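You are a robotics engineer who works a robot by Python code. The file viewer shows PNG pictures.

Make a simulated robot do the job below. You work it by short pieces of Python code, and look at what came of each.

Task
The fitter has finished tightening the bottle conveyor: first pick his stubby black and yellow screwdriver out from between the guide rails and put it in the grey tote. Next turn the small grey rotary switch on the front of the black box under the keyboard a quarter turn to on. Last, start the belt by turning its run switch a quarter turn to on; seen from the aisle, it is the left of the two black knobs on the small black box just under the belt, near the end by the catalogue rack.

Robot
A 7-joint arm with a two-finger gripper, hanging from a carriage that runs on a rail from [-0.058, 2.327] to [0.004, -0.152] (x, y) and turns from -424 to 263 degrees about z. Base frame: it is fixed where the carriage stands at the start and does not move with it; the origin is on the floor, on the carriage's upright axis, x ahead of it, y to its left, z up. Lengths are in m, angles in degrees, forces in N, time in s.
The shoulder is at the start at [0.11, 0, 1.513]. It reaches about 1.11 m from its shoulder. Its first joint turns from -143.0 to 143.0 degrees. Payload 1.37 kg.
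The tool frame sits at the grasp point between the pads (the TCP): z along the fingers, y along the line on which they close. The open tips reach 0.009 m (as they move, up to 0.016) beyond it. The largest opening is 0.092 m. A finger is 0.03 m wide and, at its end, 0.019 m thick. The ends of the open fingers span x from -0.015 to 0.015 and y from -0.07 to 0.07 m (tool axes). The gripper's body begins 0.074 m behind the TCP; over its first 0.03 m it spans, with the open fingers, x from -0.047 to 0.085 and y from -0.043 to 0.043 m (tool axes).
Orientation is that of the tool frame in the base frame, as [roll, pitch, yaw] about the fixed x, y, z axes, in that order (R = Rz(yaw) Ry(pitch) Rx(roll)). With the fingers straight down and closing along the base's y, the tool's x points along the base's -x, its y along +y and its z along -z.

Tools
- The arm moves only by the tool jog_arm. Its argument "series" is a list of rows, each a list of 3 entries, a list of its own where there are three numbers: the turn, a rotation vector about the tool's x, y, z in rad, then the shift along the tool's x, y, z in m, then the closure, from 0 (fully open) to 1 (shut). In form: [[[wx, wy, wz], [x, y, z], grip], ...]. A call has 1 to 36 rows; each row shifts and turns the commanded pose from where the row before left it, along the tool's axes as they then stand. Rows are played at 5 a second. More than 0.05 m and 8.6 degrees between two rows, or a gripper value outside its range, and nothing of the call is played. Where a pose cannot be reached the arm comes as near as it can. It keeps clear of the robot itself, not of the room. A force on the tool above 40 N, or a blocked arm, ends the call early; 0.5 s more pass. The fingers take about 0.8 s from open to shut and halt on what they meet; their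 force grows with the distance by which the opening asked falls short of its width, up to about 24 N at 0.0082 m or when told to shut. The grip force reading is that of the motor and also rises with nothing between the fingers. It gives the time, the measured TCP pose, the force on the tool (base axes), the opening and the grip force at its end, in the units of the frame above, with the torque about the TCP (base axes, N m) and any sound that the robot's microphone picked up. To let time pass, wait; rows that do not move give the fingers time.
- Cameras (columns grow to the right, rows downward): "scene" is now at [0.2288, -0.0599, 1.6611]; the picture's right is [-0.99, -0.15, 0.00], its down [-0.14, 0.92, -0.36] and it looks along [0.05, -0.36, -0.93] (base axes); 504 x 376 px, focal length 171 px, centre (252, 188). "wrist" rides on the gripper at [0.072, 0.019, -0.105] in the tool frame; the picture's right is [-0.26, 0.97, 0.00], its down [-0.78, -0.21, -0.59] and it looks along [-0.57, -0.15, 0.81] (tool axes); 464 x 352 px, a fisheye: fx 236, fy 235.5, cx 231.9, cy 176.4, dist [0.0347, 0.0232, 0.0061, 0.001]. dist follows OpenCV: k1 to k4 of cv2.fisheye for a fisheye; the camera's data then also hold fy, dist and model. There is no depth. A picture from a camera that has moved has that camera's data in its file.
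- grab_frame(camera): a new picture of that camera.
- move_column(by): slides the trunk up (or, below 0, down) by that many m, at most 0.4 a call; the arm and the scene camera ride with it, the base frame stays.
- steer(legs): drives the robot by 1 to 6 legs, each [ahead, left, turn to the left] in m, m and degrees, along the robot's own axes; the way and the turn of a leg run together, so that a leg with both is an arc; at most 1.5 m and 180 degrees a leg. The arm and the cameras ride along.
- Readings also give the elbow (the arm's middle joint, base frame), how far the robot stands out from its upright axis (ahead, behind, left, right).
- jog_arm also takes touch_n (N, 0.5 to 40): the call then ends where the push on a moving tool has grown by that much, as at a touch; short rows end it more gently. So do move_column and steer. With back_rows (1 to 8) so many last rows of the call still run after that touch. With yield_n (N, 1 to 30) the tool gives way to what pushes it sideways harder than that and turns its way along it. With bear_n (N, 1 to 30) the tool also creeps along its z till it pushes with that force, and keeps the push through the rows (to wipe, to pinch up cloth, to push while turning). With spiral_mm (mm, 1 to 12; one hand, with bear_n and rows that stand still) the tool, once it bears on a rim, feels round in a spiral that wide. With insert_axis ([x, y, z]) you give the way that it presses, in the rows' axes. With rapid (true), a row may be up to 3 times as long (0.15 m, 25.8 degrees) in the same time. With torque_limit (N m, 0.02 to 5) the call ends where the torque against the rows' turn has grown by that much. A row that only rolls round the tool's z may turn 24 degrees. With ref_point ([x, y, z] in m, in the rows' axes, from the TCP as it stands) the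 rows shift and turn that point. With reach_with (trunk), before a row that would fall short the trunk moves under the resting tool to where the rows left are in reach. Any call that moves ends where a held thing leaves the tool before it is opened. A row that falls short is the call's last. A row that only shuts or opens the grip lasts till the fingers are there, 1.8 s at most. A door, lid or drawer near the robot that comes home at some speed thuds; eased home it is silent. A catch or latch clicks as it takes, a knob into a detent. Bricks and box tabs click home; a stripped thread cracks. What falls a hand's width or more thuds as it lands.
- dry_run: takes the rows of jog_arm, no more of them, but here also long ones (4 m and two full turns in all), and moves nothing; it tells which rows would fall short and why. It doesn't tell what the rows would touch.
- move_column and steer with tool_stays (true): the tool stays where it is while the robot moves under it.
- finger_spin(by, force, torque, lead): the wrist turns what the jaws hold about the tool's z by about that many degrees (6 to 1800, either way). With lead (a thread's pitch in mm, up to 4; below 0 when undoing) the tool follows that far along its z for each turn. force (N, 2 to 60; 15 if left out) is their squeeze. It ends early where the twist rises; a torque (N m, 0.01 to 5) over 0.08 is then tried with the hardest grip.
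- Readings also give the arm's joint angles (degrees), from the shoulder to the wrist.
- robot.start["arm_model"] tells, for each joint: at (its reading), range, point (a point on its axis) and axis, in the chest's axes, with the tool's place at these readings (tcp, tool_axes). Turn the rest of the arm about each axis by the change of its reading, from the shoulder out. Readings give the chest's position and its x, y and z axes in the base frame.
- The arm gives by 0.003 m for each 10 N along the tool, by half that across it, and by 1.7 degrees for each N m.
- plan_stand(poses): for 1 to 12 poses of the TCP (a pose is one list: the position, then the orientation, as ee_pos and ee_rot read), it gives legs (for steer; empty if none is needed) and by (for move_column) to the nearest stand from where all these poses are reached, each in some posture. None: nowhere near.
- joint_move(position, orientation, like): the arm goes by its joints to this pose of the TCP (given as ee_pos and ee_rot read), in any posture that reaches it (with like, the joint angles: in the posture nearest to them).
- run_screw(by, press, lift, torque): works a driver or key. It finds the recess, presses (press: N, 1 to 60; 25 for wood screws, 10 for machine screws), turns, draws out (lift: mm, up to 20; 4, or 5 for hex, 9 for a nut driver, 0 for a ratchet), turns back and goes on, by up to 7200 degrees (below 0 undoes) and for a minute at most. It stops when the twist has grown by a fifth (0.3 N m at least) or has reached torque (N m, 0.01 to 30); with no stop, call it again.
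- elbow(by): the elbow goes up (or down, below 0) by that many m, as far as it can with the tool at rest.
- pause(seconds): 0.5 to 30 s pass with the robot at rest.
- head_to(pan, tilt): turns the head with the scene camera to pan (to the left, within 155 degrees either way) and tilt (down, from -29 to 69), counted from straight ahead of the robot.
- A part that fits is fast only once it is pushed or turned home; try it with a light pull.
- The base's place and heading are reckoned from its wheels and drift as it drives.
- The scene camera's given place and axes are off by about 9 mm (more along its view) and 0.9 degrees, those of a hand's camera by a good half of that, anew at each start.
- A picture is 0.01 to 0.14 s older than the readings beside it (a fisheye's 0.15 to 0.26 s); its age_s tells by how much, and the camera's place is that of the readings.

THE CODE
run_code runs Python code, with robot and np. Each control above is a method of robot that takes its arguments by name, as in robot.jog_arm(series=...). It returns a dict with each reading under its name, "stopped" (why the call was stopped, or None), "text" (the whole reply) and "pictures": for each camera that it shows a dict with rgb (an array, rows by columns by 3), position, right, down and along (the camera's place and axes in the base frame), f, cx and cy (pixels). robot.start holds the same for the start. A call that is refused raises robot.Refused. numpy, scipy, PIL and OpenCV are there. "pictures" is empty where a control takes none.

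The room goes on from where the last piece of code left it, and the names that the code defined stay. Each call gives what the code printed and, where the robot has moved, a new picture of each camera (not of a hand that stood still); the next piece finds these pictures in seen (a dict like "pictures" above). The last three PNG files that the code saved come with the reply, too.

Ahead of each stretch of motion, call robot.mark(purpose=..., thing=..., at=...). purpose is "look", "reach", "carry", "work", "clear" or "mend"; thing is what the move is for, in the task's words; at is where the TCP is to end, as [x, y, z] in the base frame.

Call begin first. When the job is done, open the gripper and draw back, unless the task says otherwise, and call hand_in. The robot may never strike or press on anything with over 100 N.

Request:
begin()

```text
The code runs in /workdir/runs/start0.
clock: 0.0
ee_pos: [-0.0973, -0.6549, 1.1984]
ee_rot: [180.0, 0.0, 180.0]
force: [1.2, 0.4, -0.2]
ft_torque: [0.01, -0.03, 0.0]
gripper_width: 0.0921
finger_force: 0.1
joint angles: [76.9, 32.1, 20.4, 5.8, -4.6, -39.3, -119.6]
elbow: [0.0135, -0.4602, 1.4193]
trunk travel left (down, up): [-0.345, 0.236]
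robot x, y, heading: [-0.0001, -0.0019, 0.2]
stands out: [0.321, 0.196, 0.1, 0.726]
chest position: [-0.0002, -0.0011, 1.4274]
chest axes: [[1.0, 0.0, 0.0], [0.0, 1.0, 0.0], [0.0, 0.0, 1.0]]
head pan, tilt: [-81.6, 68.8]
at 0 s; pictures: scene, wrist
```

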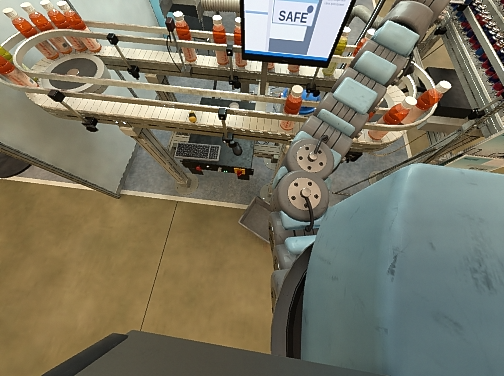

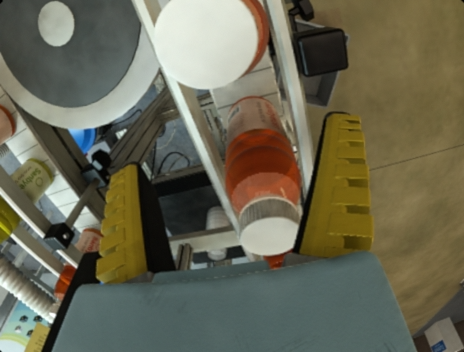

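```python
import json, cv2
from PIL import Image
s=robot.start
for k,v in s.items():
    if k not in('pictures',): print(k, v)
for c,p in s['pictures'].items():
    print(c,{k:v for k,v in p.items() if k!='rgb'})
def save(p,name,scale=3,crop=None):
    im=p['rgb'] if isinstance(p,dict) else p
    if crop: im=im[crop[1]:crop[3],crop[0]:crop[2]]
    im=cv2.resize(np.asarray(im,dtype=np.uint8),None,fx=scale,fy=scale,interpolation=cv2.INTER_CUBIC)
    Image.fromarray(im).save(name)
save(s['pictures']['scene'],'a.png',3)
save(s['pictures']['scene'],'b.png',8,(150,80,330,250))
```

```text
stopped None
text clock: 0.0
ee_pos: [-0.0973, -0.6549, 1.1984]
ee_rot: [180.0, 0.0, 180.0]
force: [1.2, 0.4, -0.2]
ft_torque: [0.01, -0.03, 0.0]
gripper_width: 0.0921
finger_force: 0.1
joint angles: [76.9, 32.1, 20.4, 5.8, -4.6, -39.3, -119.6]
elbow: [0.0135, -0.4602, 1.4193]
trunk travel left (down, up): [-0.345, 0.236]
robot x, y, heading: [-0.0001, -0.0019, 0.2]
stands out: [0.321, 0.196, 0.1, 0.726]
chest position: [-0.0002, -0.0011, 1.4274]
chest axes: [[1.0, 0.0, 0.0], [0.0, 1.0, 0.0], [0.0, 0.0, 1.0]]
head pan, tilt: [-81.6, 68.8]
clock 0.0
ee_pos [-0.0973, -0.6549, 1.1984]
ee_rot [180.0, 0.0, 180.0]
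force [1.2, 0.4, -0.2]
ft_torque [0.01, -0.03, 0.0]
gripper_width 0.0921
finger_force 0.1
joint angles [76.9, 32.1, 20.4, 5.8, -4.6, -39.3, -119.6]
elbow [0.0135, -0.4602, 1.4193]
trunk travel left (down, up) [-0.345, 0.236]
robot x, y, heading [-0.0001, -0.0019, 0.2]
stands out [0.321, 0.196, 0.1, 0.726]
chest position [-0.0002, -0.0011, 1.4274]
chest axes [[1.0, 0.0, 0.0], [0.0, 1.0, 0.0], [0.0, 0.0, 1.0]]
head pan, tilt [-81.6, 68.8]
arm_model {'at': [76.87, 32.1, 20.36, 5.79, -4.63, -39.29, -119.62], 'range': [[-141.0, 141.0], [-24.0, 37.0], [-36.0, 36.0], [-17.0, 37.0], [-164.0, 164.0], [-39.0, 39.0], [-172.0, 172.0]], 'point': [[0.11, 0.0, 0.085], [0.1322, -0.0951, -0.0874], [0.1389, -0.2283, -0.0729], [0.0135, -0.4602, -0.01], [-0.0163, -0.5126, 0.0219], [-0.0971, -0.6551, -0.016], [-0.0971, -0.655, -0.076]], 'axis': [[0.0, 0.0, -1.0], [-2.9216, -0.6814, 0.0], [0.0499, -0.2138, -1.9879], [-3.5414, 1.8375, -0.2864], [-0.4367, -0.7688, 0.4672], [-2.6088, 1.4813, -0.0009], [0.0004, 0.0001, -1.0]], 'slides': [False, False, False, False, False, False, False], 'tcp': [-0.0971, -0.655, -0.229], 'tool_axes': [[-1.0, -0.0005, -0.0004], [-0.0005, 1.0, 0.0001], [0.0004, 0.0001, -1.0]]}
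scene {'position': array([ 0.2288, -0.0599,  1.6611]), 'right': array([-0.9892, -0.1468,  0.    ]), 'down': array([-0.1368,  0.9219, -0.3624]), 'along': array([ 0.0532, -0.3584, -0.932 ]), 'f': 171.2, 'cx': 252.0, 'cy': 188.0, 'age_s': 0.033}
wrist {'position': array([-0.1676, -0.6363,  1.305 ]), 'right': array([2.619e-01, 9.651e-01, 9.000e-04]), 'down': array([ 0.7798, -0.2121,  0.5889]), 'along': array([ 0.5685, -0.1536, -0.8082]), 'f': 236.0, 'cx': 231.9, 'cy': 176.4, 'fy': 235.5, 'dist': array([0.0347, 0.0232, 0.0061, 0.001 ]), 'model': 'fisheye', 'age_s': 0.161}
at 0 s; pictures: a.png, b.png
```

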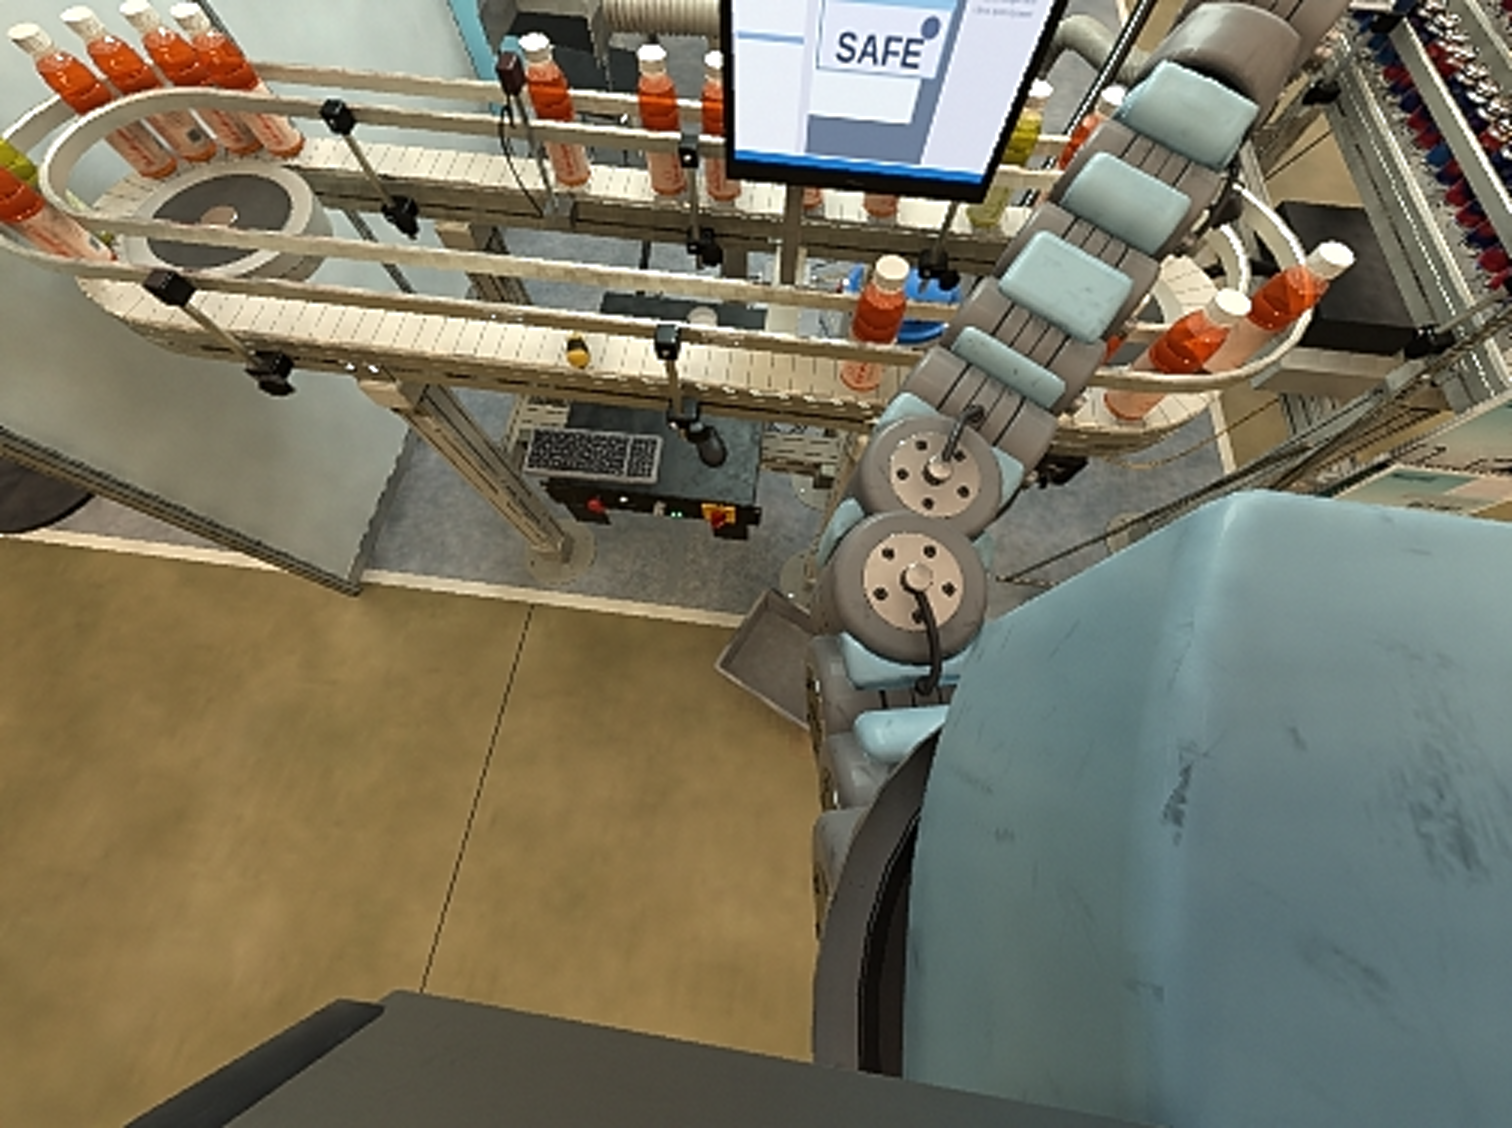

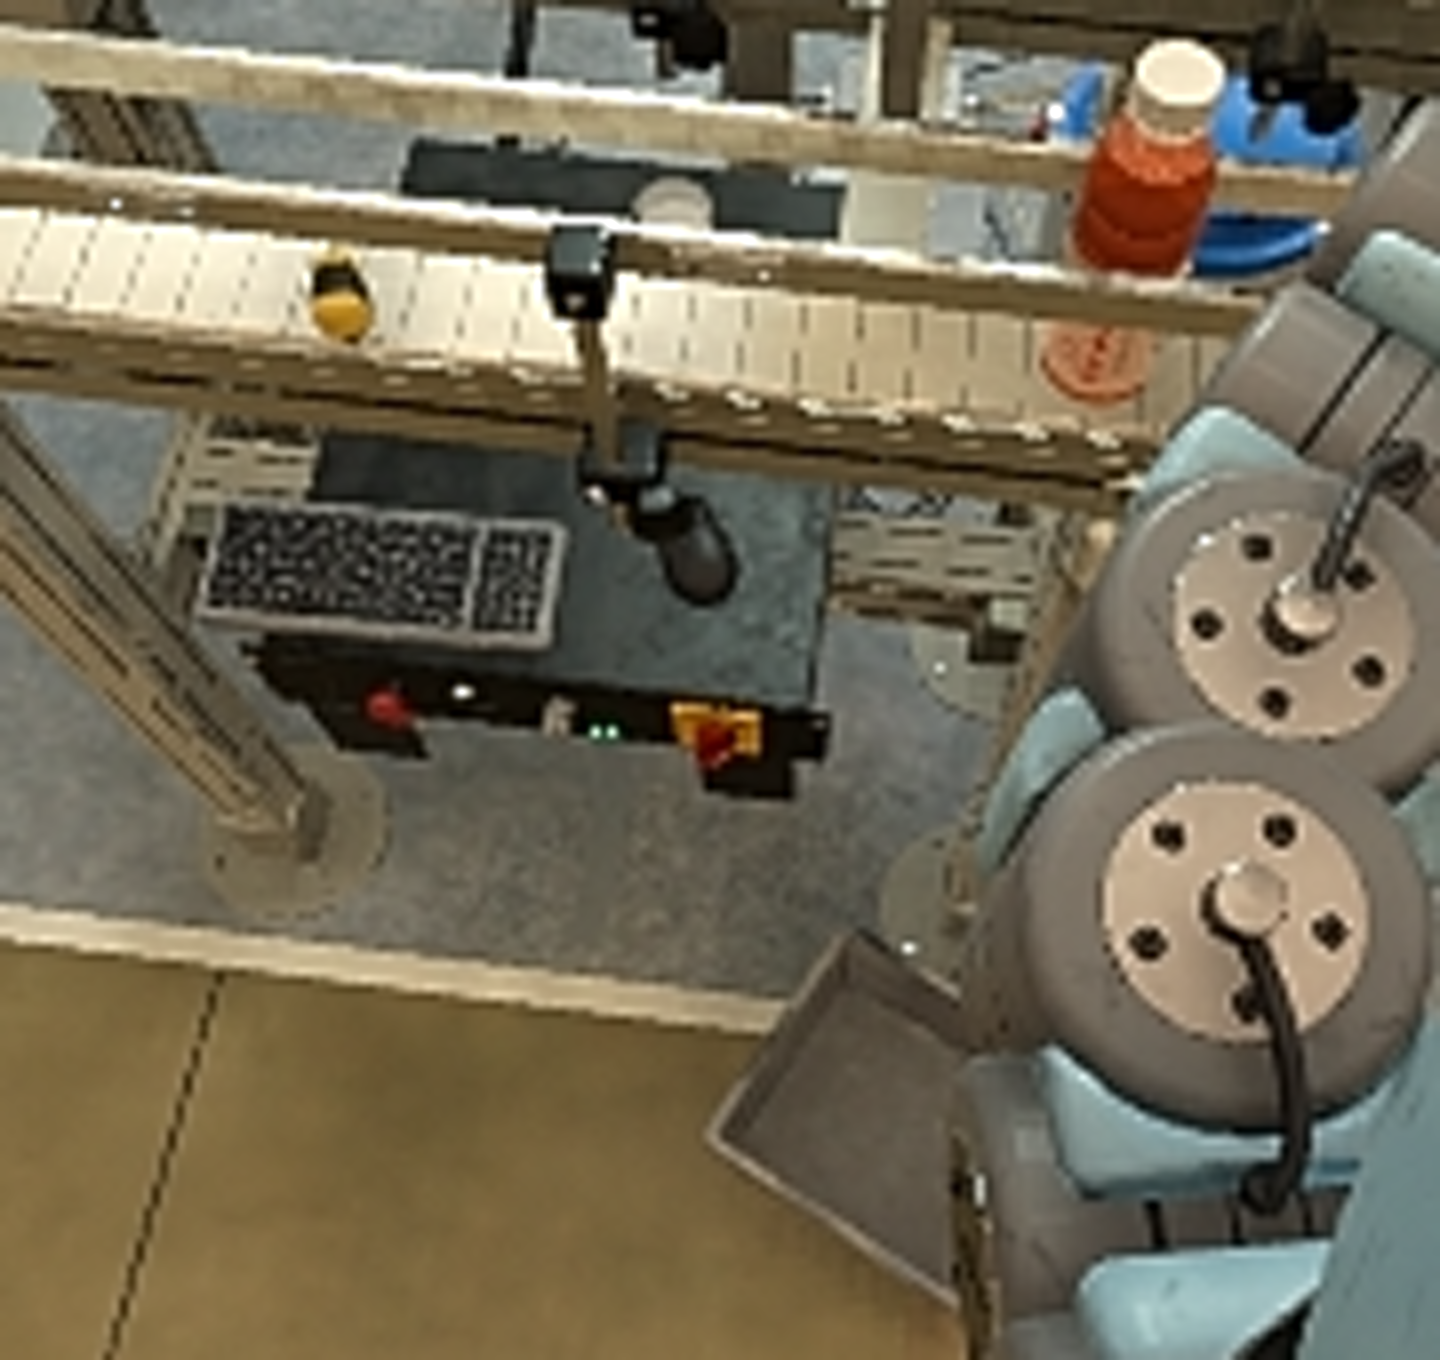

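```python
from scipy.spatial.transform import Rotation as Rot
np.set_printoptions(precision=4,suppress=True,linewidth=150)
def camR(p): return np.array([p['right'],p['down'],p['along']]).T
def ray(p,u,v):
    if p.get('model')=='fisheye':
        x=(u-p['cx'])/p['f']; y=(v-p['cy'])/p['fy']; td=np.hypot(x,y); k=p['dist']; t=td
        for _ in range(20):
            t-= (t*(1+k[0]*t**2+k[1]*t**4+k[2]*t**6+k[3]*t**8)-td)/(1+3*k[0]*t**2+5*k[1]*t**4+7*k[2]*t**6+9*k[3]*t**8)
        d=np.array([np.sin(t)*x/max(td,1e-9),np.sin(t)*y/max(td,1e-9),np.cos(t)])
    else:
        d=np.array([(u-p['cx'])/p['f'],(v-p['cy'])/p['f'],1.])
    d=camR(p)@d
    return np.array(p['position']),d/np.linalg.norm(d)
def proj(p,X):
    X=np.atleast_2d(np.array(X,float)); c=(X-p['position'])@camR(p)
    if p.get('model')=='fisheye':
        r=np.hypot(c[:,0],c[:,1]); t=np.arctan2(r,c[:,2]); k=p['dist']
        td=t*(1+k[0]*t**2+k[1]*t**4+k[2]*t**6+k[3]*t**8); r=np.maximum(r,1e-9)
        o=np.c_[p['cx']+p['f']*td*c[:,0]/r,p['cy']+p['fy']*td*c[:,1]/r]
    else: o=np.c_[p['cx']+p['f']*c[:,0]/c[:,2],p['cy']+p['f']*c[:,1]/c[:,2]]
    return o if len(o)>1 else o[0]
def hit(p,u,v,val,ax=2):
    o,d=ray(p,u,v); return o+d*(val-o[ax])/d[ax]
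def tri(*obs):
    A=np.zeros((3,3));b=np.zeros(3);rs=[ray(*o) for o in obs]
    for o,d in rs:
        M=np.eye(3)-np.outer(d,d);A+=M;b+=M@o
    X=np.linalg.solve(A,b)
    return X,[round(float(np.linalg.norm(np.cross(X-o,d))),4) for o,d in rs]
def zoom(p,name,crop=None,scale=4,step=20,pts=None,gamma=1.0):
    im=np.asarray(p['rgb'],dtype=np.uint8)
    if gamma!=1: im=(255*(im/255.)**gamma).astype(np.uint8)
    if crop is None: crop=(0,0,im.shape[1],im.shape[0])
    x0,y0,x1,y1=crop
    im=cv2.resize(im[y0:y1,x0:x1],None,fx=scale,fy=scale,interpolation=cv2.INTER_CUBIC).copy()
    for x in range((x0+step-1)//step*step,x1,step):
        X=int((x-x0+.5)*scale); cv2.line(im,(X,0),(X,10),(0,255,255),1); cv2.putText(im,str(x),(X+2,22),0,0.45,(0,255,255),1)
        for y in range((y0+step-1)//step*step,y1,step):
            cv2.circle(im,(X,int((y-y0+.5)*scale)),1,(0,255,255),-1)
    for y in range((y0+step-1)//step*step,y1,step):
        Y=int((y-y0+.5)*scale); cv2.line(im,(0,Y),(10,Y),(0,255,255),1); cv2.putText(im,str(y),(12,Y+5),0,0.45,(0,255,255),1)
    if pts is not None:
        for u,v in np.atleast_2d(pts):
            cv2.drawMarker(im,(int((u-x0+.5)*scale),int((v-y0+.5)*scale)),(255,0,255),cv2.MARKER_CROSS,10,1)
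    Image.fromarray(im).save(name)
S0=s['pictures']['scene'];W0=s['pictures']['wrist']
print('cap',tri((S0,410.5,100.5),(W0,205,42)))
print('cap',tri((S0,443,86),(W0,205,42)))
for z in (0.85,0.9,0.95): print(z,hit(S0,192.5,117,z), 'bottle base',hit(S0,287,125,z), hit(S0,375,135,z))
for z in (0,0.1,0.15):print('tote',hit(S0,238.5,221.5,z),hit(S0,257,196,z),hit(S0,270,243,z))
zoom(W0,'a.png',scale=3)
zoom(S0,'b.png',(300,60,480,200),8,10)
zoom(S0,'c.png',(170,90,240,140),16,10)
```

```text
cap (array([-0.1895, -0.6205,  1.2481]), [0.0327, 0.0327])
cap (array([-0.2002, -0.6013,  1.3255]), [0.0453, 0.0453])
0.85 [ 0.6996 -0.7755  0.85  ] bottle base [ 0.1286 -0.7989  0.85  ] [-0.3798 -0.8012  0.85  ]
0.9 [ 0.6706 -0.7314  0.9   ] bottle base [ 0.1347 -0.7534  0.9   ] [-0.3423 -0.7555  0.9   ]
0.95 [ 0.6415 -0.6873  0.95  ] bottle base [ 0.1409 -0.7078  0.95  ] [-0.3048 -0.7098  0.95  ]
tote [ 0.4018 -0.3356  0.    ] [ 0.2602 -0.6194  0.    ] [ 0.0787 -0.1829  0.    ]
tote [ 0.3914 -0.319   0.1   ] [ 0.2583 -0.5857  0.1   ] [ 0.0877 -0.1755  0.1   ]
tote [ 0.3862 -0.3107  0.15  ] [ 0.2573 -0.5688  0.15  ] [ 0.0922 -0.1718  0.15  ]
at 0 s; pictures: a.png, b.png, c.png
```

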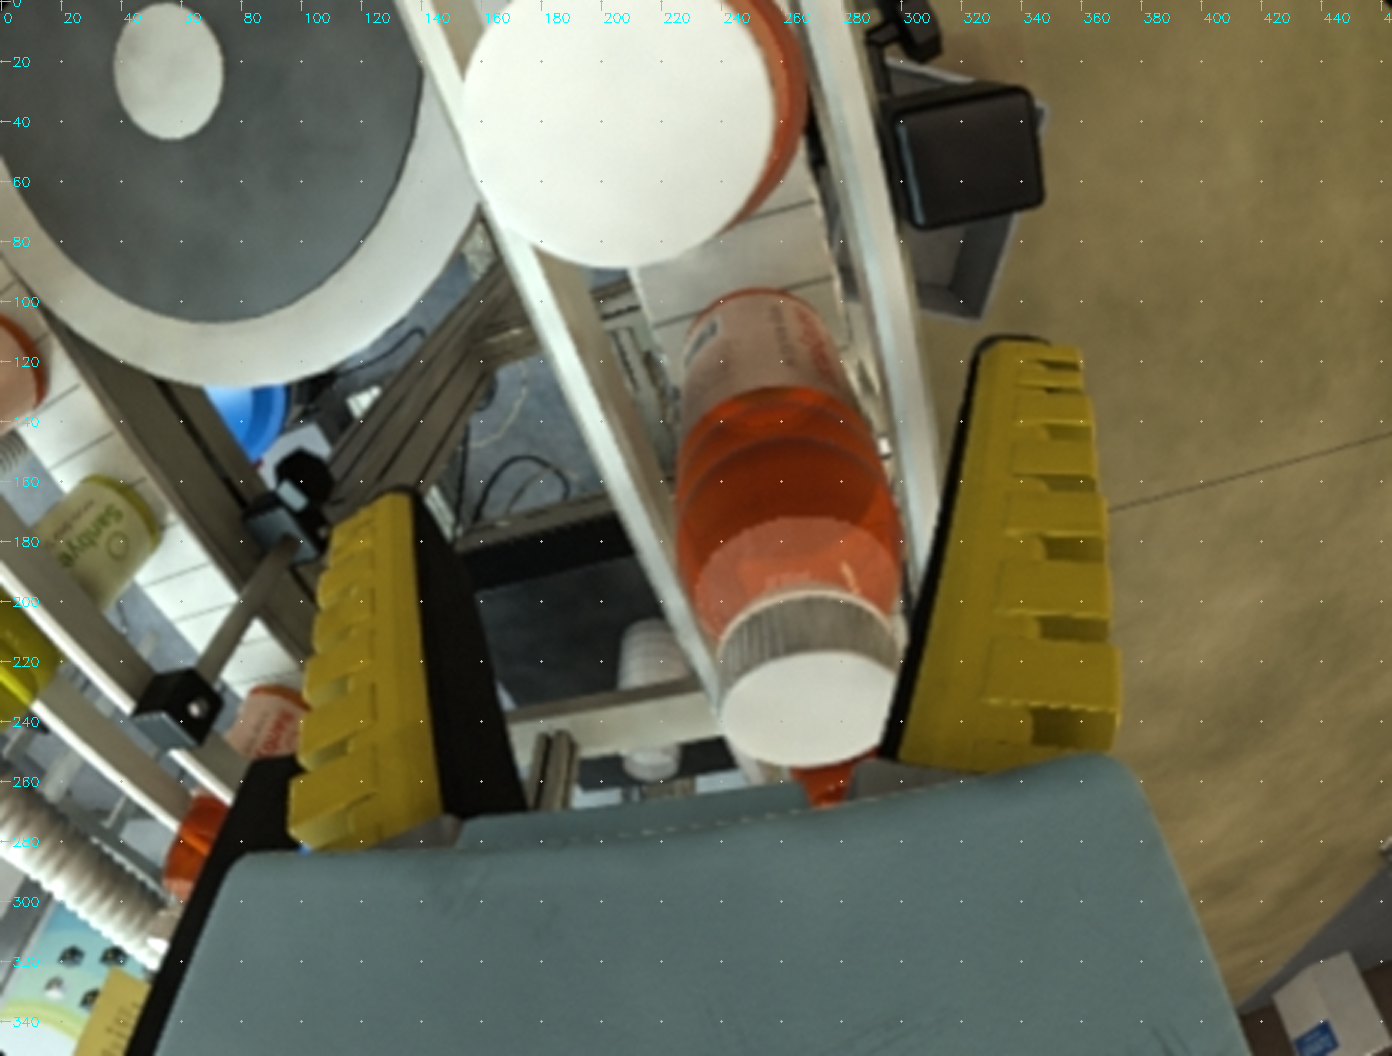

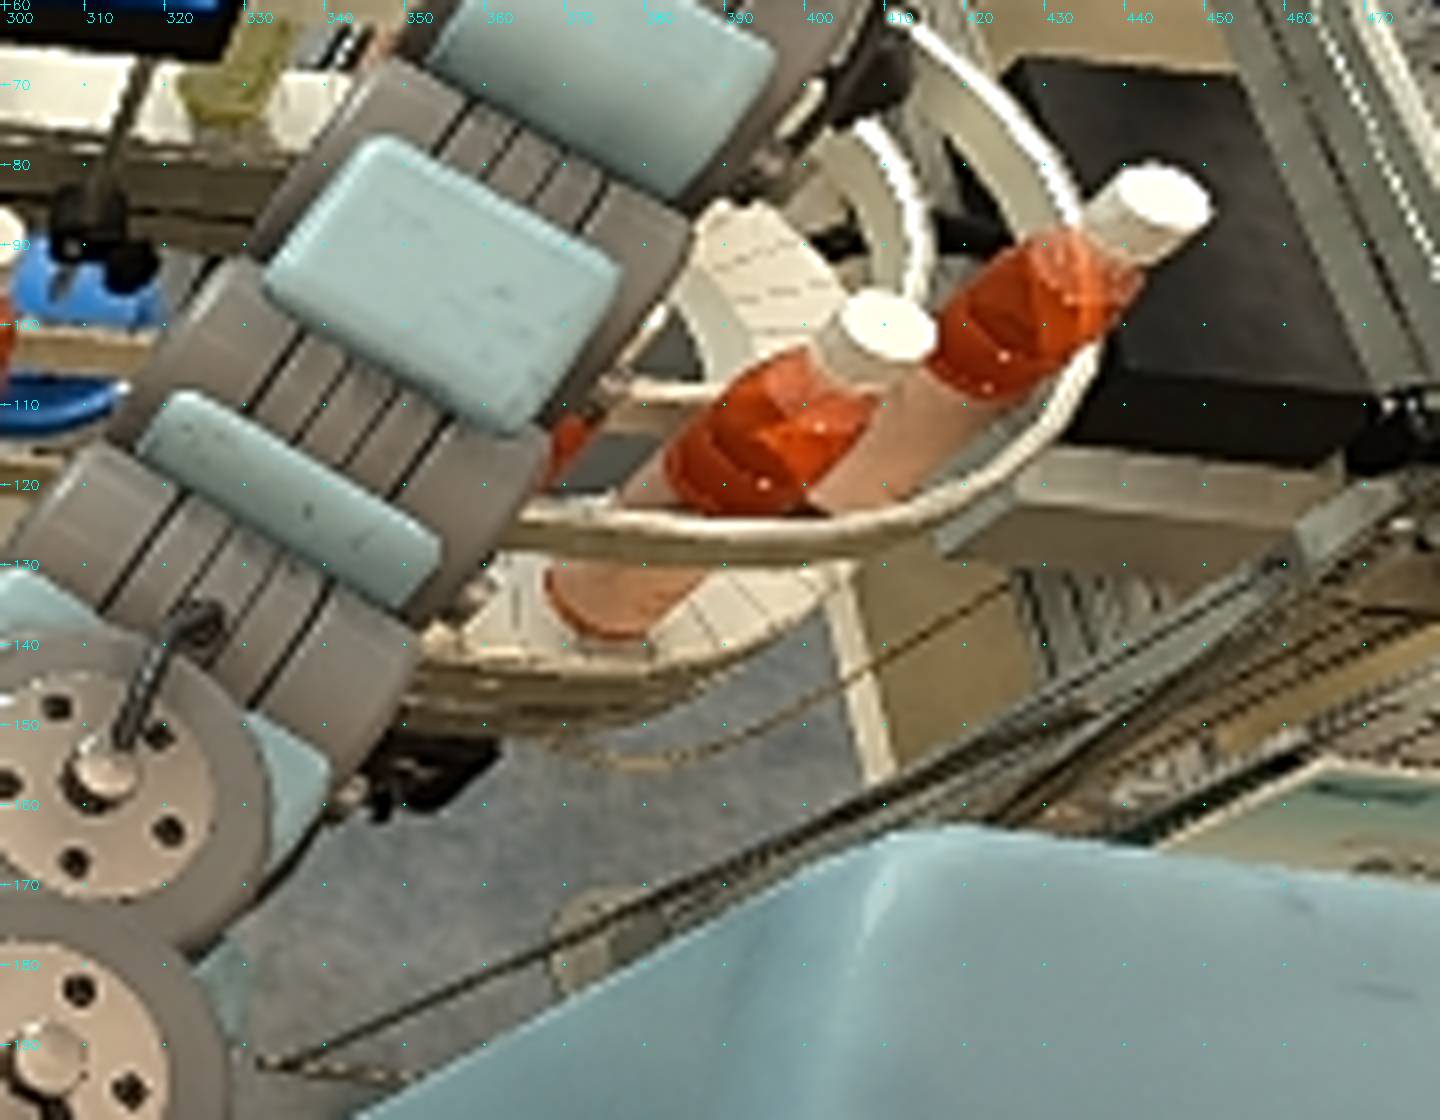

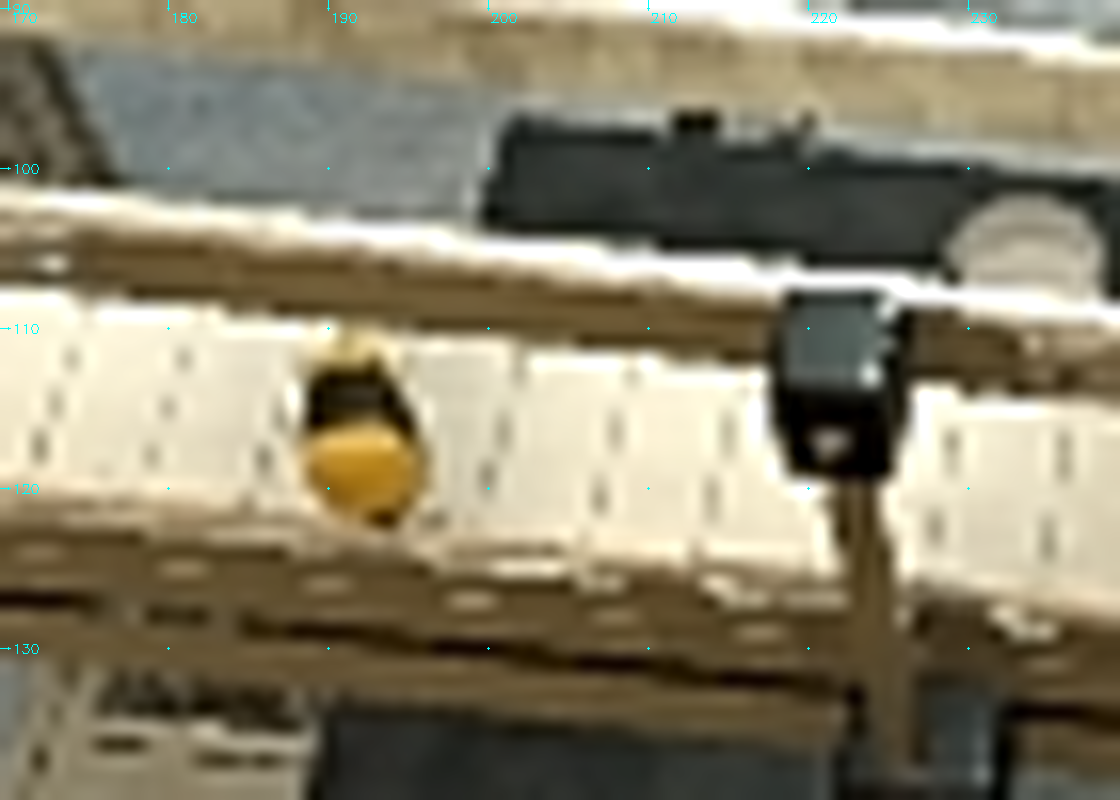

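```python
for z in (1.16,1.18,1.2): print(z,'caps wrist',hit(W0,205,38,z),hit(W0,270,236,z),'dia',np.linalg.norm(hit(W0,154,38,z)-hit(W0,257,38,z)),'scene',hit(S0,297,89.5,z),hit(S0,410.5,100.5,z),hit(S0,444.5,84.5,z), np.linalg.norm(hit(S0,291.5,89.5,z)-hit(S0,302.5,89.5,z)))
for z in (0.96,0.98,1.0,1.02):
    print(z,'belt edges wrist',hit(W0,211,90,z),hit(W0,268,65,z),hit(W0,276,95,z),'scene near',hit(S0,360,141,z),hit(S0,200,123.5,z),hit(S0,170,120,z),hit(S0,100,112.5,z),'far',hit(S0,200,110.5,z))
for z in (1.08,1.1,1.12,1.14):
    print(z,'rail wrist',hit(W0,287,80,z),hit(W0,305,150,z),'inner',hit(W0,165,75,z),hit(W0,212,180,z),'scene outer',hit(S0,200,104,z),hit(S0,370,123.3,z),'inner',hit(S0,230,92,z),hit(S0,383,108,z))
print('tote',hit(W0,326,107,0.12),hit(W0,349,34,0.12))
print(tri((S0,238.5,221.5),(W0,326,107)))
```

```text
1.16 caps wrist [-0.1648 -0.6529  1.16  ] [ 0.0128 -0.6471  1.16  ] dia 0.060162721456603285 scene [ 0.1401 -0.7022  1.16  ] [-0.3031 -0.7078  1.16  ] [-0.4575 -0.8196  1.16  ] 0.04450343383396198
1.18 caps wrist [-0.1652 -0.6507  1.18  ] [-0.0121 -0.6456  1.18  ] dia 0.05186441504879588 scene [ 0.1436 -0.6766  1.18  ] [-0.2819 -0.6819  1.18  ] [-0.4301 -0.7893  1.18  ] 0.04272720418582938
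1.2 caps wrist [-0.1656 -0.6484  1.2   ] [-0.037  -0.6441  1.2   ] dia 0.04356610864098858 scene [ 0.1472 -0.651   1.2   ] [-0.2607 -0.656   1.2   ] [-0.4027 -0.759   1.2   ] 0.040950974537696826
0.96 belt edges wrist [-0.0857 -0.6902  0.96  ] [-0.1011 -0.6009  0.96  ] [-0.0537 -0.5984  0.96  ] scene near [-0.2203 -0.6529  0.96  ] [ 0.5859 -0.6426  0.96  ] [ 0.746 -0.642  0.96 ] [ 1.1293 -0.6361  0.96  ] far [ 0.6082 -0.7274  0.96  ]
0.98 belt edges wrist [-0.0904 -0.6871  0.98  ] [-0.1049 -0.6029  0.98  ] [-0.0603 -0.6006  0.98  ] scene near [-0.2075 -0.6359  0.98  ] [ 0.5757 -0.626   0.98  ] [ 0.7312 -0.6254  0.98  ] [ 1.1036 -0.6197  0.98  ] far [ 0.5974 -0.7084  0.98  ]
1.0 belt edges wrist [-0.0952 -0.684   1.    ] [-0.1088 -0.605   1.    ] [-0.0669 -0.6028  1.    ] scene near [-0.1947 -0.619   1.    ] [ 0.5656 -0.6094  1.    ] [ 0.7165 -0.6088  1.    ] [ 1.0779 -0.6032  1.    ] far [ 0.5866 -0.6893  1.    ]
1.02 belt edges wrist [-0.0999 -0.6808  1.02  ] [-0.1126 -0.607   1.02  ] [-0.0735 -0.605   1.02  ] scene near [-0.1819 -0.6021  1.02  ] [ 0.5554 -0.5927  1.02  ] [ 0.7017 -0.5922  1.02  ] [ 1.0522 -0.5868  1.02  ] far [ 0.5757 -0.6703  1.02  ]
1.08 rail wrist [-0.1059 -0.5982  1.08  ] [-0.0233 -0.5901  1.08  ] inner [-0.1419 -0.7093  1.08  ] [-0.0104 -0.7034  1.08  ] scene outer [ 0.553  -0.6502  1.08  ] [-0.1929 -0.6505  1.08  ] inner [ 0.4337 -0.7428  1.08  ] [-0.2587 -0.7468  1.08  ]
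1.1 rail wrist [-0.1114 -0.6016  1.1   ] [-0.0361 -0.5942  1.1   ] inner [-0.1442 -0.7028  1.1   ] [-0.0244 -0.6974  1.1   ] scene outer [ 0.5419 -0.6299  1.1   ] [-0.1784 -0.6301  1.1   ] inner [ 0.4267 -0.7193  1.1   ] [-0.2419 -0.7232  1.1   ]
1.12 rail wrist [-0.1169 -0.605   1.12  ] [-0.0489 -0.5983  1.12  ] inner [-0.1465 -0.6963  1.12  ] [-0.0384 -0.6915  1.12  ] scene outer [ 0.5307 -0.6096  1.12  ] [-0.1638 -0.6098  1.12  ] inner [ 0.4196 -0.6958  1.12  ] [-0.2251 -0.6995  1.12  ]
1.14 rail wrist [-0.1224 -0.6084  1.14  ] [-0.0618 -0.6024  1.14  ] inner [-0.1488 -0.6898  1.14  ] [-0.0523 -0.6855  1.14  ] scene outer [ 0.5195 -0.5893  1.14  ] [-0.1493 -0.5895  1.14  ] inner [ 0.4126 -0.6723  1.14  ] [-0.2084 -0.6759  1.14  ]
tote [ 0.3485 -0.2447  0.12  ] [-0.0211 -0.0782  0.12  ]
(array([ 0.3523, -0.284 ,  0.1855]), [0.0361, 0.0361])
at 0 s; pictures: none, as the robot has not moved
```

```python
from scipy.interpolate import PchipInterpolator, CubicSpline
from scipy.spatial.transform import Slerp, RotationSpline
from scipy.optimize import least_squares
AM=s['arm_model']
def RM(rpy): return Rot.from_euler('xyz',rpy,degrees=True).as_matrix()
def RPY(R): return Rot.from_matrix(R).as_euler('xyz',degrees=True)
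def frame(z,xhint):
    z=np.array(z,float);z/=np.linalg.norm(z);x=np.array(xhint,float);x-=z*(x@z);x/=np.linalg.norm(x);return np.array([x,np.cross(z,x),z]).T
def side(pitch,head=-90,roll=0):
    a=np.radians(pitch);h=np.radians(head)
    return frame([np.cos(a)*np.cos(h),np.cos(a)*np.sin(h),-np.sin(a)],[np.sin(a)*np.cos(h),np.sin(a)*np.sin(h),np.cos(a)])@Rot.from_euler('z',roll,degrees=True).as_matrix()
def fk(q,chest=(0,0,1.4274),hd=0):
    R=np.eye(3);t=np.zeros(3);pts=[]
    for i in range(7):
        p=np.array(AM['point'][i]);pts.append(R@p+t)
        Ri=Rot.from_rotvec(np.array(AM['axis'][i])*np.radians(q[i]-AM['at'][i])).as_matrix()
        t=t+R@(p-Ri@p);R=R@Ri
    H=Rot.from_euler('z',hd,degrees=True).as_matrix()
    return H@(R@np.array(AM['tcp'])+t)+chest, H@R@np.array(AM['tool_axes']).T, np.array(pts)@H.T+chest
def torows(P,Rs,G):
    rows=[]
    for i in range(1,len(P)):
        rows.append([Rot.from_matrix(Rs[i-1].T@Rs[i]).as_rotvec().tolist(),(Rs[i-1].T@(np.array(P[i])-np.array(P[i-1]))).tolist(),float(np.clip(G[i],0,1))])
    return rows
print(fk([0]*7))
p0=np.array(s['ee_pos']);R0=RM(s['ee_rot'])
for roll in (0,180):
    P=[p0,p0+[0,0.0,0.05],[0.15,-0.5,1.26],[0.6,-0.52,1.1],[0.6,-0.635,1.025]]
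    Rg=side(15,-90,roll)
    sl=Slerp([0,1],Rot.from_matrix([R0,Rg]))
    r=robot.dry_run(series=torows(P,[R0,R0,sl(0.3).as_matrix(),Rg,Rg],[0]*5))
    print(roll,r)
for y in (-0.55,-0.6,-0.65): print('switch',hit(S0,219.5,169.5,y,1),'knob',hit(S0,347,160.5,y,1))
for y in (-0.72,-0.76,-0.8): print('monitor',hit(S0,242,59,y,1),hit(S0,329,67,y,1))
print('floor',hit(S0,186,185,0),hit(S0,271,193,0),hit(S0,119,197,0),hit(S0,333,192,0),hit(S0,377,179,0))
print('bracket',hit(S0,222,111,1.13),hit(S0,227,137,0.97),hit(S0,232,144,-0.56,1))
```

```text
(array([ 0.1383, -0.0238,  0.5317]), array([[-1.    ,  0.0001, -0.0002],
       [ 0.0001,  1.    , -0.0001],
       [ 0.0002, -0.0001, -1.    ]]), array([[ 0.11  ,  0.    ,  1.5124],
       [ 0.2077,  0.    ,  1.34  ],
       [ 0.2077, -0.0237,  1.208 ],
       [ 0.2485, -0.0237,  0.94  ],
       [ 0.2486, -0.0238,  0.8718],
       [ 0.1385, -0.0237,  0.7447],
       [ 0.1384, -0.0237,  0.6847]]))
0 {'stopped': None, 'text': 'would fall short: row 2, 3, 4 (row 2: joint 3, 6 at its end (1 is at the shoulder); short by 0.211 m and 24.0 degrees; another posture of the arm reaches the last pose; with reach_with the robot looks for a place from which the rows are in reach)', 'would fall short': 'row 2, 3, 4 (row 2: joint 3, 6 at its end (1 is at the shoulder); short by 0.211 m and 24.0 degrees; another posture of the arm reaches the last pose; with reach_with the robot looks for a place from which the rows are in reach)', 'pictures': {}}
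180 {'stopped': None, 'text': 'would fall short: row 2, 3, 4 (row 2: joint 2, 3, 6 at its end (1 is at the shoulder); short by 0.206 m and 24.0 degrees; another posture of the arm reaches the last pose; with reach_with the robot looks for a place from which the rows are in reach)', 'would fall short': 'row 2, 3, 4 (row 2: joint 2, 3, 6 at its end (1 is at the shoulder); short by 0.206 m and 24.0 degrees; another posture of the arm reaches the last pose; with reach_with the robot looks for a place from which the rows are in reach)', 'pictures': {}}
switch [ 0.5202 -0.55    0.6438] knob [-0.1661 -0.55    0.9327]
switch [ 0.5499 -0.6     0.5401] knob [-0.2064 -0.6     0.8584]
switch [ 0.5797 -0.65    0.4363] knob [-0.2467 -0.65    0.7841]
monitor [ 0.3641 -0.72    1.2447] [ 0.0478 -0.72    1.2465]
monitor [ 0.3723 -0.76    1.2194] [ 0.0368 -0.76    1.2213]
monitor [ 0.3805 -0.8     1.1942] [ 0.0259 -0.8     1.1962]
floor [ 1.0129 -0.6305  0.    ] [ 0.122  -0.6728  0.    ] [ 1.6514 -0.402   0.    ] [-0.5095 -0.7776  0.    ] [-0.9755 -0.9952  0.    ]
bracket [ 0.4278 -0.576   1.13  ] [ 0.4287 -0.5728  0.97  ] [ 0.4052 -0.56    0.9355]
at 0 s; pictures: scene, wrist
```

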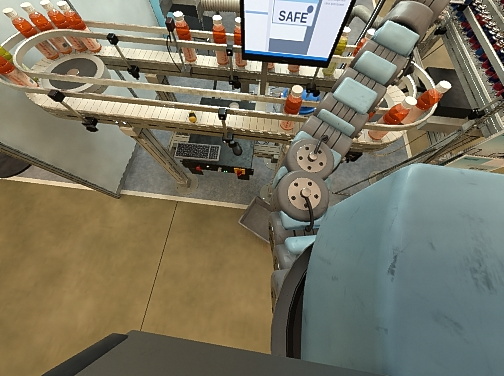

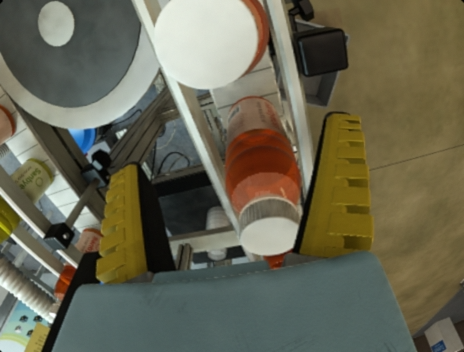

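```python
D=0.0682
def rx(a): c,s_=np.cos(a),np.sin(a); return np.array([[1,0,0],[0,c,-s_],[0,s_,c]])
def ry(a): c,s_=np.cos(a),np.sin(a); return np.array([[c,0,s_],[0,1,0],[-s_,0,c]])
def rz(a): c,s_=np.cos(a),np.sin(a); return np.array([[c,-s_,0],[s_,c,0],[0,0,1]])
def fk(q,st=(0,0,1.4274,0)):
    q=np.radians(q);R=rz(np.radians(st[3]));p=np.array(st[:3],float)+R@[0.11,0,0];pts=[p]
    R=R@rz(-q[0])
    def adv(l):
        nonlocal p
        p=p-R[:,2]*l;pts.append(p)
    for _ in range(3): R=R@ry(-q[1]);adv(D)
    for _ in range(2): R=R@rx(-q[2]);adv(D)
    for _ in range(4): R=R@ry(-q[3]);adv(D)
    R=R@rz(-q[4]);adv(0.0608)
    for l in (D,D,0.06): R=R@ry(-q[5]);adv(l)
    R=R@rz(-q[6]);adv(0.153)
    return p,R@np.diag([-1,1,-1.]),np.array(pts)
print(fk(AM['at'],(0,0,0,0)))
LO=np.array(AM['range'])[:,0];HI=np.array(AM['range'])[:,1];GAIN=np.array([1,3,2,4,1,3,1.])
def ik(p,R,q0,st,w=1e-4):
    q0=np.clip(q0,LO+1e-3,HI-1e-3)
    def f(q):
        a,B,_=fk(q,st);return np.r_[a-p,0.3*Rot.from_matrix(B@R.T).as_rotvec(),w*np.radians(q-q0)*GAIN]
    r=least_squares(f,q0,bounds=(LO,HI),x_scale=1/GAIN,max_nfev=60)
    return r.x,np.linalg.norm(r.fun[:6])
rng=np.random.default_rng(0)
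def iks(p,R,st,n=20):
    out=[]
    for _ in range(n):
        q,e=ik(np.array(p),R,rng.uniform(LO,HI),st)
        if e<1e-3: out.append(q)
    return np.array(sorted(out,key=lambda q:q[0]))
print(np.round(iks([0.6,-0.635,1.025],side(15),(0,0,1.4274,0),30)))
print(hit(S0,177,202,0),hit(S0,141,330,0),hit(W0,369,170,0),hit(W0,463,144,0))
```

```text
(array([-0.0971, -0.6552, -0.229 ]), array([[-1.    , -0.0006,  0.0002],
       [-0.0006,  1.    , -0.    ],
       [-0.0002, -0.    , -1.    ]]), array([[ 0.11  ,  0.    ,  0.    ],
       [ 0.1182, -0.0353, -0.0578],
       [ 0.1322, -0.0951, -0.0875],
       [ 0.1476, -0.1611, -0.08  ],
       [ 0.1389, -0.2284, -0.073 ],
       [ 0.1073, -0.2885, -0.0673],
       [ 0.0756, -0.3476, -0.0548],
       [ 0.0442, -0.4051, -0.0356],
       [ 0.0135, -0.4603, -0.01  ],
       [-0.0163, -0.5127,  0.0219],
       [-0.0428, -0.5595,  0.0503],
       [-0.0758, -0.6176,  0.0368],
       [-0.0971, -0.6552, -0.016 ],
       [-0.0971, -0.6552, -0.076 ],
       [-0.0971, -0.6552, -0.229 ]]))
[[-110.  -18.   21.   -4. -102.   20.   93.]
 [-104.  -24.   25.    4. -101.   22.  114.]
 [-103.  -23.   25.    3.   78.  -22.  -70.]
 [   2.   20.   21.    2.  -64.  -14.  -83.]
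 [   3.   25.   21.   -5.  -93.  -13.  -59.]
 [   4.   19.   20.    3.  -60.  -15.  -87.]
 [  15.   17.   14.    8.  123.   17.   84.]
 [  35.   16.    0.   10.  109.   18.   79.]
 [  36.   16.    0.   10.  109.   18.   79.]
 [  38.   16.   -2.   10.  106.   18.   79.]
 [  44.   16.   -5.   10.  -79.  -18. -100.]
 [  44.   31.   -6.  -14. -106.  -20.  -37.]
 [  52.   17.  -11.    9.   93.   19.   82.]
 [  52.   17.  -11.    9.   93.   19.   82.]
 [  52.   31.  -12.  -13. -101.  -20.  -40.]
 [  54.   17.  -12.    9.   92.   19.   83.]
 [  59.   17.  -15.    8.  -93.  -19.  -95.]
 [  73.   19.  -23.    3.   76.   20.   97.]]
[ 1.0499 -0.4377  0.    ] [1.0119 0.6159 0.    ] [0.9612 0.1154 0.    ] [0.9324 1.0564 0.    ]
at 0 s; pictures: none, as the robot has not moved
```

```python
from scipy.sparse import lil_matrix
import time
GS=np.array([[0,0.058,-0.005,0.018],[0,-0.058,-0.005,0.018],[0,0.058,-0.045,0.022],[0,-0.058,-0.045,0.022],[0,0,-0.115,0.062],[0.065,0.015,-0.11,0.05]])
def spheres(q,st):
    p,R,pts=fk(q,st)
    return np.r_[pts[1:-1],p+GS[:,:3]@R.T],np.r_[np.full(len(pts)-2,0.06),GS[:,3]],p,R
def sdbox(P,lo,hi):
    c=(np.array(lo)+hi)/2;h=(np.array(hi)-lo)/2;d=np.abs(P-c)-h
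    return np.linalg.norm(np.maximum(d,0),axis=1)+np.minimum(d.max(1),0)
OBS={'monitor':([0.0,-0.85,1.2],[0.40,-0.70,1.6]),'conv':([-0.45,-1.0,0.88],[1.3,-0.55,1.14]),
 'b1':([-0.187,-0.67,1.1],[-0.144,-0.625,1.205]),'b2':([-0.06,-0.67,1.1],[-0.017,-0.62,1.205]),'b3':([0.11,-0.67,1.1],[0.17,-0.61,1.205]),'b0':([-0.30,-0.68,1.1],[-0.24,-0.625,1.205])}
def clear(q,st,obs=None):
    C,r,_,_=spheres(q,st)
    return {k:round(float((sdbox(C,*b)-r).min()),3) for k,b in (obs or OBS).items()}
def optpath(q0,pg,Rg,qg,st,N=14,margin=0.04,obs=None,init=None,wt=4.0):
    obs=obs or OBS
    Q=init if init is not None else np.linspace(q0,qg,N+1)[1:]
    def f(x):
        Q=np.r_[[q0],x.reshape(N,7)];res=[];S=[spheres(q,st) for q in Q]
        for i in range(1,N+1):
            C,r,p,R=S[i]
            m=margin*min(1,0.3+i/4)
            o=[np.linalg.norm(np.maximum(0,m-(sdbox(C,*b)-r)))*20 for b in obs.values()]
            res.append(np.r_[np.radians(Q[i]-Q[i-1])*GAIN*[1,1,1,1,.5,.7,.4],wt*(p-S[i-1][2]),0.8*Rot.from_matrix(R@S[i-1][3].T).as_rotvec(),o])
        res.append(np.r_[100*(S[-1][2]-pg),30*Rot.from_matrix(S[-1][3]@Rg.T).as_rotvec()])
        return np.concatenate(res)
    m=13+len(obs);Sp=lil_matrix((N*m+6,N*7),dtype=int)
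    for i in range(N): Sp[i*m:(i+1)*m,max(0,i-1)*7:(i+1)*7]=1
    Sp[N*m:,(N-1)*7:]=1
    lo=np.tile(LO+0.5,N);hi=np.tile(HI-0.5,N)
    r=least_squares(f,np.clip(Q.ravel(),lo+.01,hi-.01),bounds=(lo,hi),jac_sparsity=Sp,x_scale=np.tile(1/GAIN,N),max_nfev=150)
    return np.r_[[q0],r.x.reshape(N,7)],r.cost
st0=(0,-0.001,1.4274,0.1);q0=np.array(AM['at'])
pg=np.array([0.58,-0.47,1.08]);Rg=side(15)
qg,e=ik(pg,Rg,np.array([40,16,0,10,-79,-18,-100.]),st0);print(qg,e)
t=time.time()
init=np.linspace(q0,qg,15)[1:]+np.sin(np.linspace(0,np.pi,15)[1:,None])*[0,-3,8,8,0,0,0]
Q,c=optpath(q0,pg,Rg,qg,st0,init=init);print(c,time.time()-t)
for q in Q:
    p,R,_=fk(q,st0);print(np.round(q),p,R[:,2].round(2),clear(q,st0))
```

```text
[  28.9145    9.3366   -7.6828   22.0822  -78.0166  -24.2731 -124.3757] 1.2186722117843603e-06
0.8685675175669486 12.397748470306396
[  77.   32.   20.    6.   -5.  -39. -120.] [-0.0959 -0.6563  1.1984] [ 0. -0. -1.] {'monitor': 0.043, 'conv': 0.045, 'b1': 0.037, 'b2': 0.024, 'b3': 0.171, 'b0': 0.08}
[  64.   32.   26.    7.  -15.  -38. -123.] [-0.0937 -0.6409  1.2184] [-0.15 -0.01 -0.99] {'monitor': 0.026, 'conv': 0.065, 'b1': 0.043, 'b2': 0.03, 'b3': 0.164, 'b0': 0.115}
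[  52.   32.   31.    8.  -23.  -38. -126.] [-0.086  -0.6128  1.2432] [-0.27  0.01 -0.96] {'monitor': 0.03, 'conv': 0.09, 'b1': 0.055, 'b2': 0.032, 'b3': 0.16, 'b0': 0.143}
[  40.   32.   34.    8.  -33.  -38. -126.] [-0.053  -0.5897  1.2607] [-0.43  0.05 -0.9 ] {'monitor': 0.039, 'conv': 0.104, 'b1': 0.091, 'b2': 0.039, 'b3': 0.134, 'b0': 0.179}
[  29.   30.   35.    9.  -40.  -38. -124.] [ 0.0048 -0.5795  1.2641] [-0.58  0.07 -0.81] {'monitor': 0.038, 'conv': 0.104, 'b1': 0.146, 'b2': 0.045, 'b3': 0.096, 'b0': 0.238}
[  21.   28.   35.    9.  -42.  -38. -122.] [ 0.0701 -0.5821  1.2656] [-0.69  0.   -0.72] {'monitor': 0.038, 'conv': 0.105, 'b1': 0.213, 'b2': 0.095, 'b3': 0.048, 'b0': 0.307}
[  14.   25.   35.   10.  -41.  -38. -119.] [ 0.1364 -0.5866  1.2634] [-0.75 -0.11 -0.65] {'monitor': 0.039, 'conv': 0.105, 'b1': 0.278, 'b2': 0.161, 'b3': 0.04, 'b0': 0.368}
[   8.   23.   35.   11.  -39.  -38. -117.] [ 0.2031 -0.5889  1.254 ] [-0.77 -0.25 -0.58] {'monitor': 0.04, 'conv': 0.097, 'b1': 0.331, 'b2': 0.211, 'b3': 0.057, 'b0': 0.423}
[   4.   20.   34.   12.  -36.  -38. -114.] [ 0.2684 -0.5863  1.2424] [-0.76 -0.39 -0.52] {'monitor': 0.046, 'conv': 0.087, 'b1': 0.384, 'b2': 0.262, 'b3': 0.097, 'b0': 0.478}
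[   0.   18.   33.   14.  -33.  -38. -112.] [ 0.3319 -0.5757  1.2294] [-0.71 -0.53 -0.46] {'monitor': 0.062, 'conv': 0.075, 'b1': 0.439, 'b2': 0.315, 'b3': 0.14, 'b0': 0.533}
[  -3.   16.   33.   15.  -31.  -38. -110.] [ 0.3925 -0.5574  1.215 ] [-0.64 -0.66 -0.4 ] {'monitor': 0.093, 'conv': 0.062, 'b1': 0.493, 'b2': 0.369, 'b3': 0.191, 'b0': 0.587}
[  -6.   13.   32.   17.  -29.  -38. -108.] [ 0.4504 -0.5344  1.1999] [-0.52 -0.78 -0.34] {'monitor': 0.151, 'conv': 0.048, 'b1': 0.546, 'b2': 0.422, 'b3': 0.243, 'b0': 0.64}
[  -9.   11.   31.   19.  -27.  -37. -106.] [ 0.5051 -0.5067  1.1844] [-0.37 -0.89 -0.27] {'monitor': 0.211, 'conv': 0.038, 'b1': 0.598, 'b2': 0.474, 'b3': 0.295, 'b0': 0.668}
[ -10.    8.   30.   20.  -23.  -35. -104.] [ 0.5482 -0.4852  1.1315] [-0.2  -0.95 -0.26] {'monitor': 0.241, 'conv': 0.039, 'b1': 0.586, 'b2': 0.51, 'b3': 0.334, 'b0': 0.651}
[  -9.    6.   30.   21.  -18.  -32. -103.] [ 0.58   -0.47    1.0801] [-0.   -0.97 -0.26] {'monitor': 0.272, 'conv': 0.067, 'b1': 0.565, 'b2': 0.492, 'b3': 0.363, 'b0': 0.628}
at 0 s; pictures: none, as the robot has not moved
```

```python
robot.mark(purpose="look",thing="stubby black and yellow screwdriver",at=[float(v) for v in s['ee_pos']])
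r=robot.head_to(pan=-58,tilt=42);print(r['text'])
S1=r['pictures'].get('scene') or robot.grab_frame(camera='scene')['pictures']['scene']
print({k:v for k,v in S1.items() if k!='rgb'})
zoom(S1,'a.png',scale=3)
```

```text
clock: 1.3
ee_pos: [-0.0972, -0.6549, 1.1984]
ee_rot: [180.0, 0.0, 180.0]
force: [0.1, -0.4, 0.5]
ft_torque: [0.02, -0.02, -0.04]
gripper_width: 0.0917
finger_force: 0.0
joint angles: [76.9, 32.1, 20.4, 5.8, -4.6, -39.3, -119.6]
elbow: [0.0135, -0.4602, 1.4193]
trunk travel left (down, up): [-0.345, 0.236]
robot x, y, heading: [-0.0001, -0.0019, 0.2]
stands out: [0.349, 0.196, 0.1, 0.726]
chest position: [-0.0002, -0.0011, 1.4274]
chest axes: [[1.0, 0.0, 0.0], [0.0, 1.0, 0.0], [0.0, 0.0, 1.0]]
head pan, tilt: [-58.1, 42.1]
{'position': array([ 0.2691, -0.079 ,  1.6974]), 'right': array([-0.8488, -0.5287,  0.    ]), 'down': array([-0.3544,  0.569 , -0.742 ]), 'along': array([ 0.3923, -0.6298, -0.6704]), 'f': 171.2, 'cx': 252.0, 'cy': 188.0, 'age_s': 0.048}
at 1 s; pictures: scene, wrist, a.png
```

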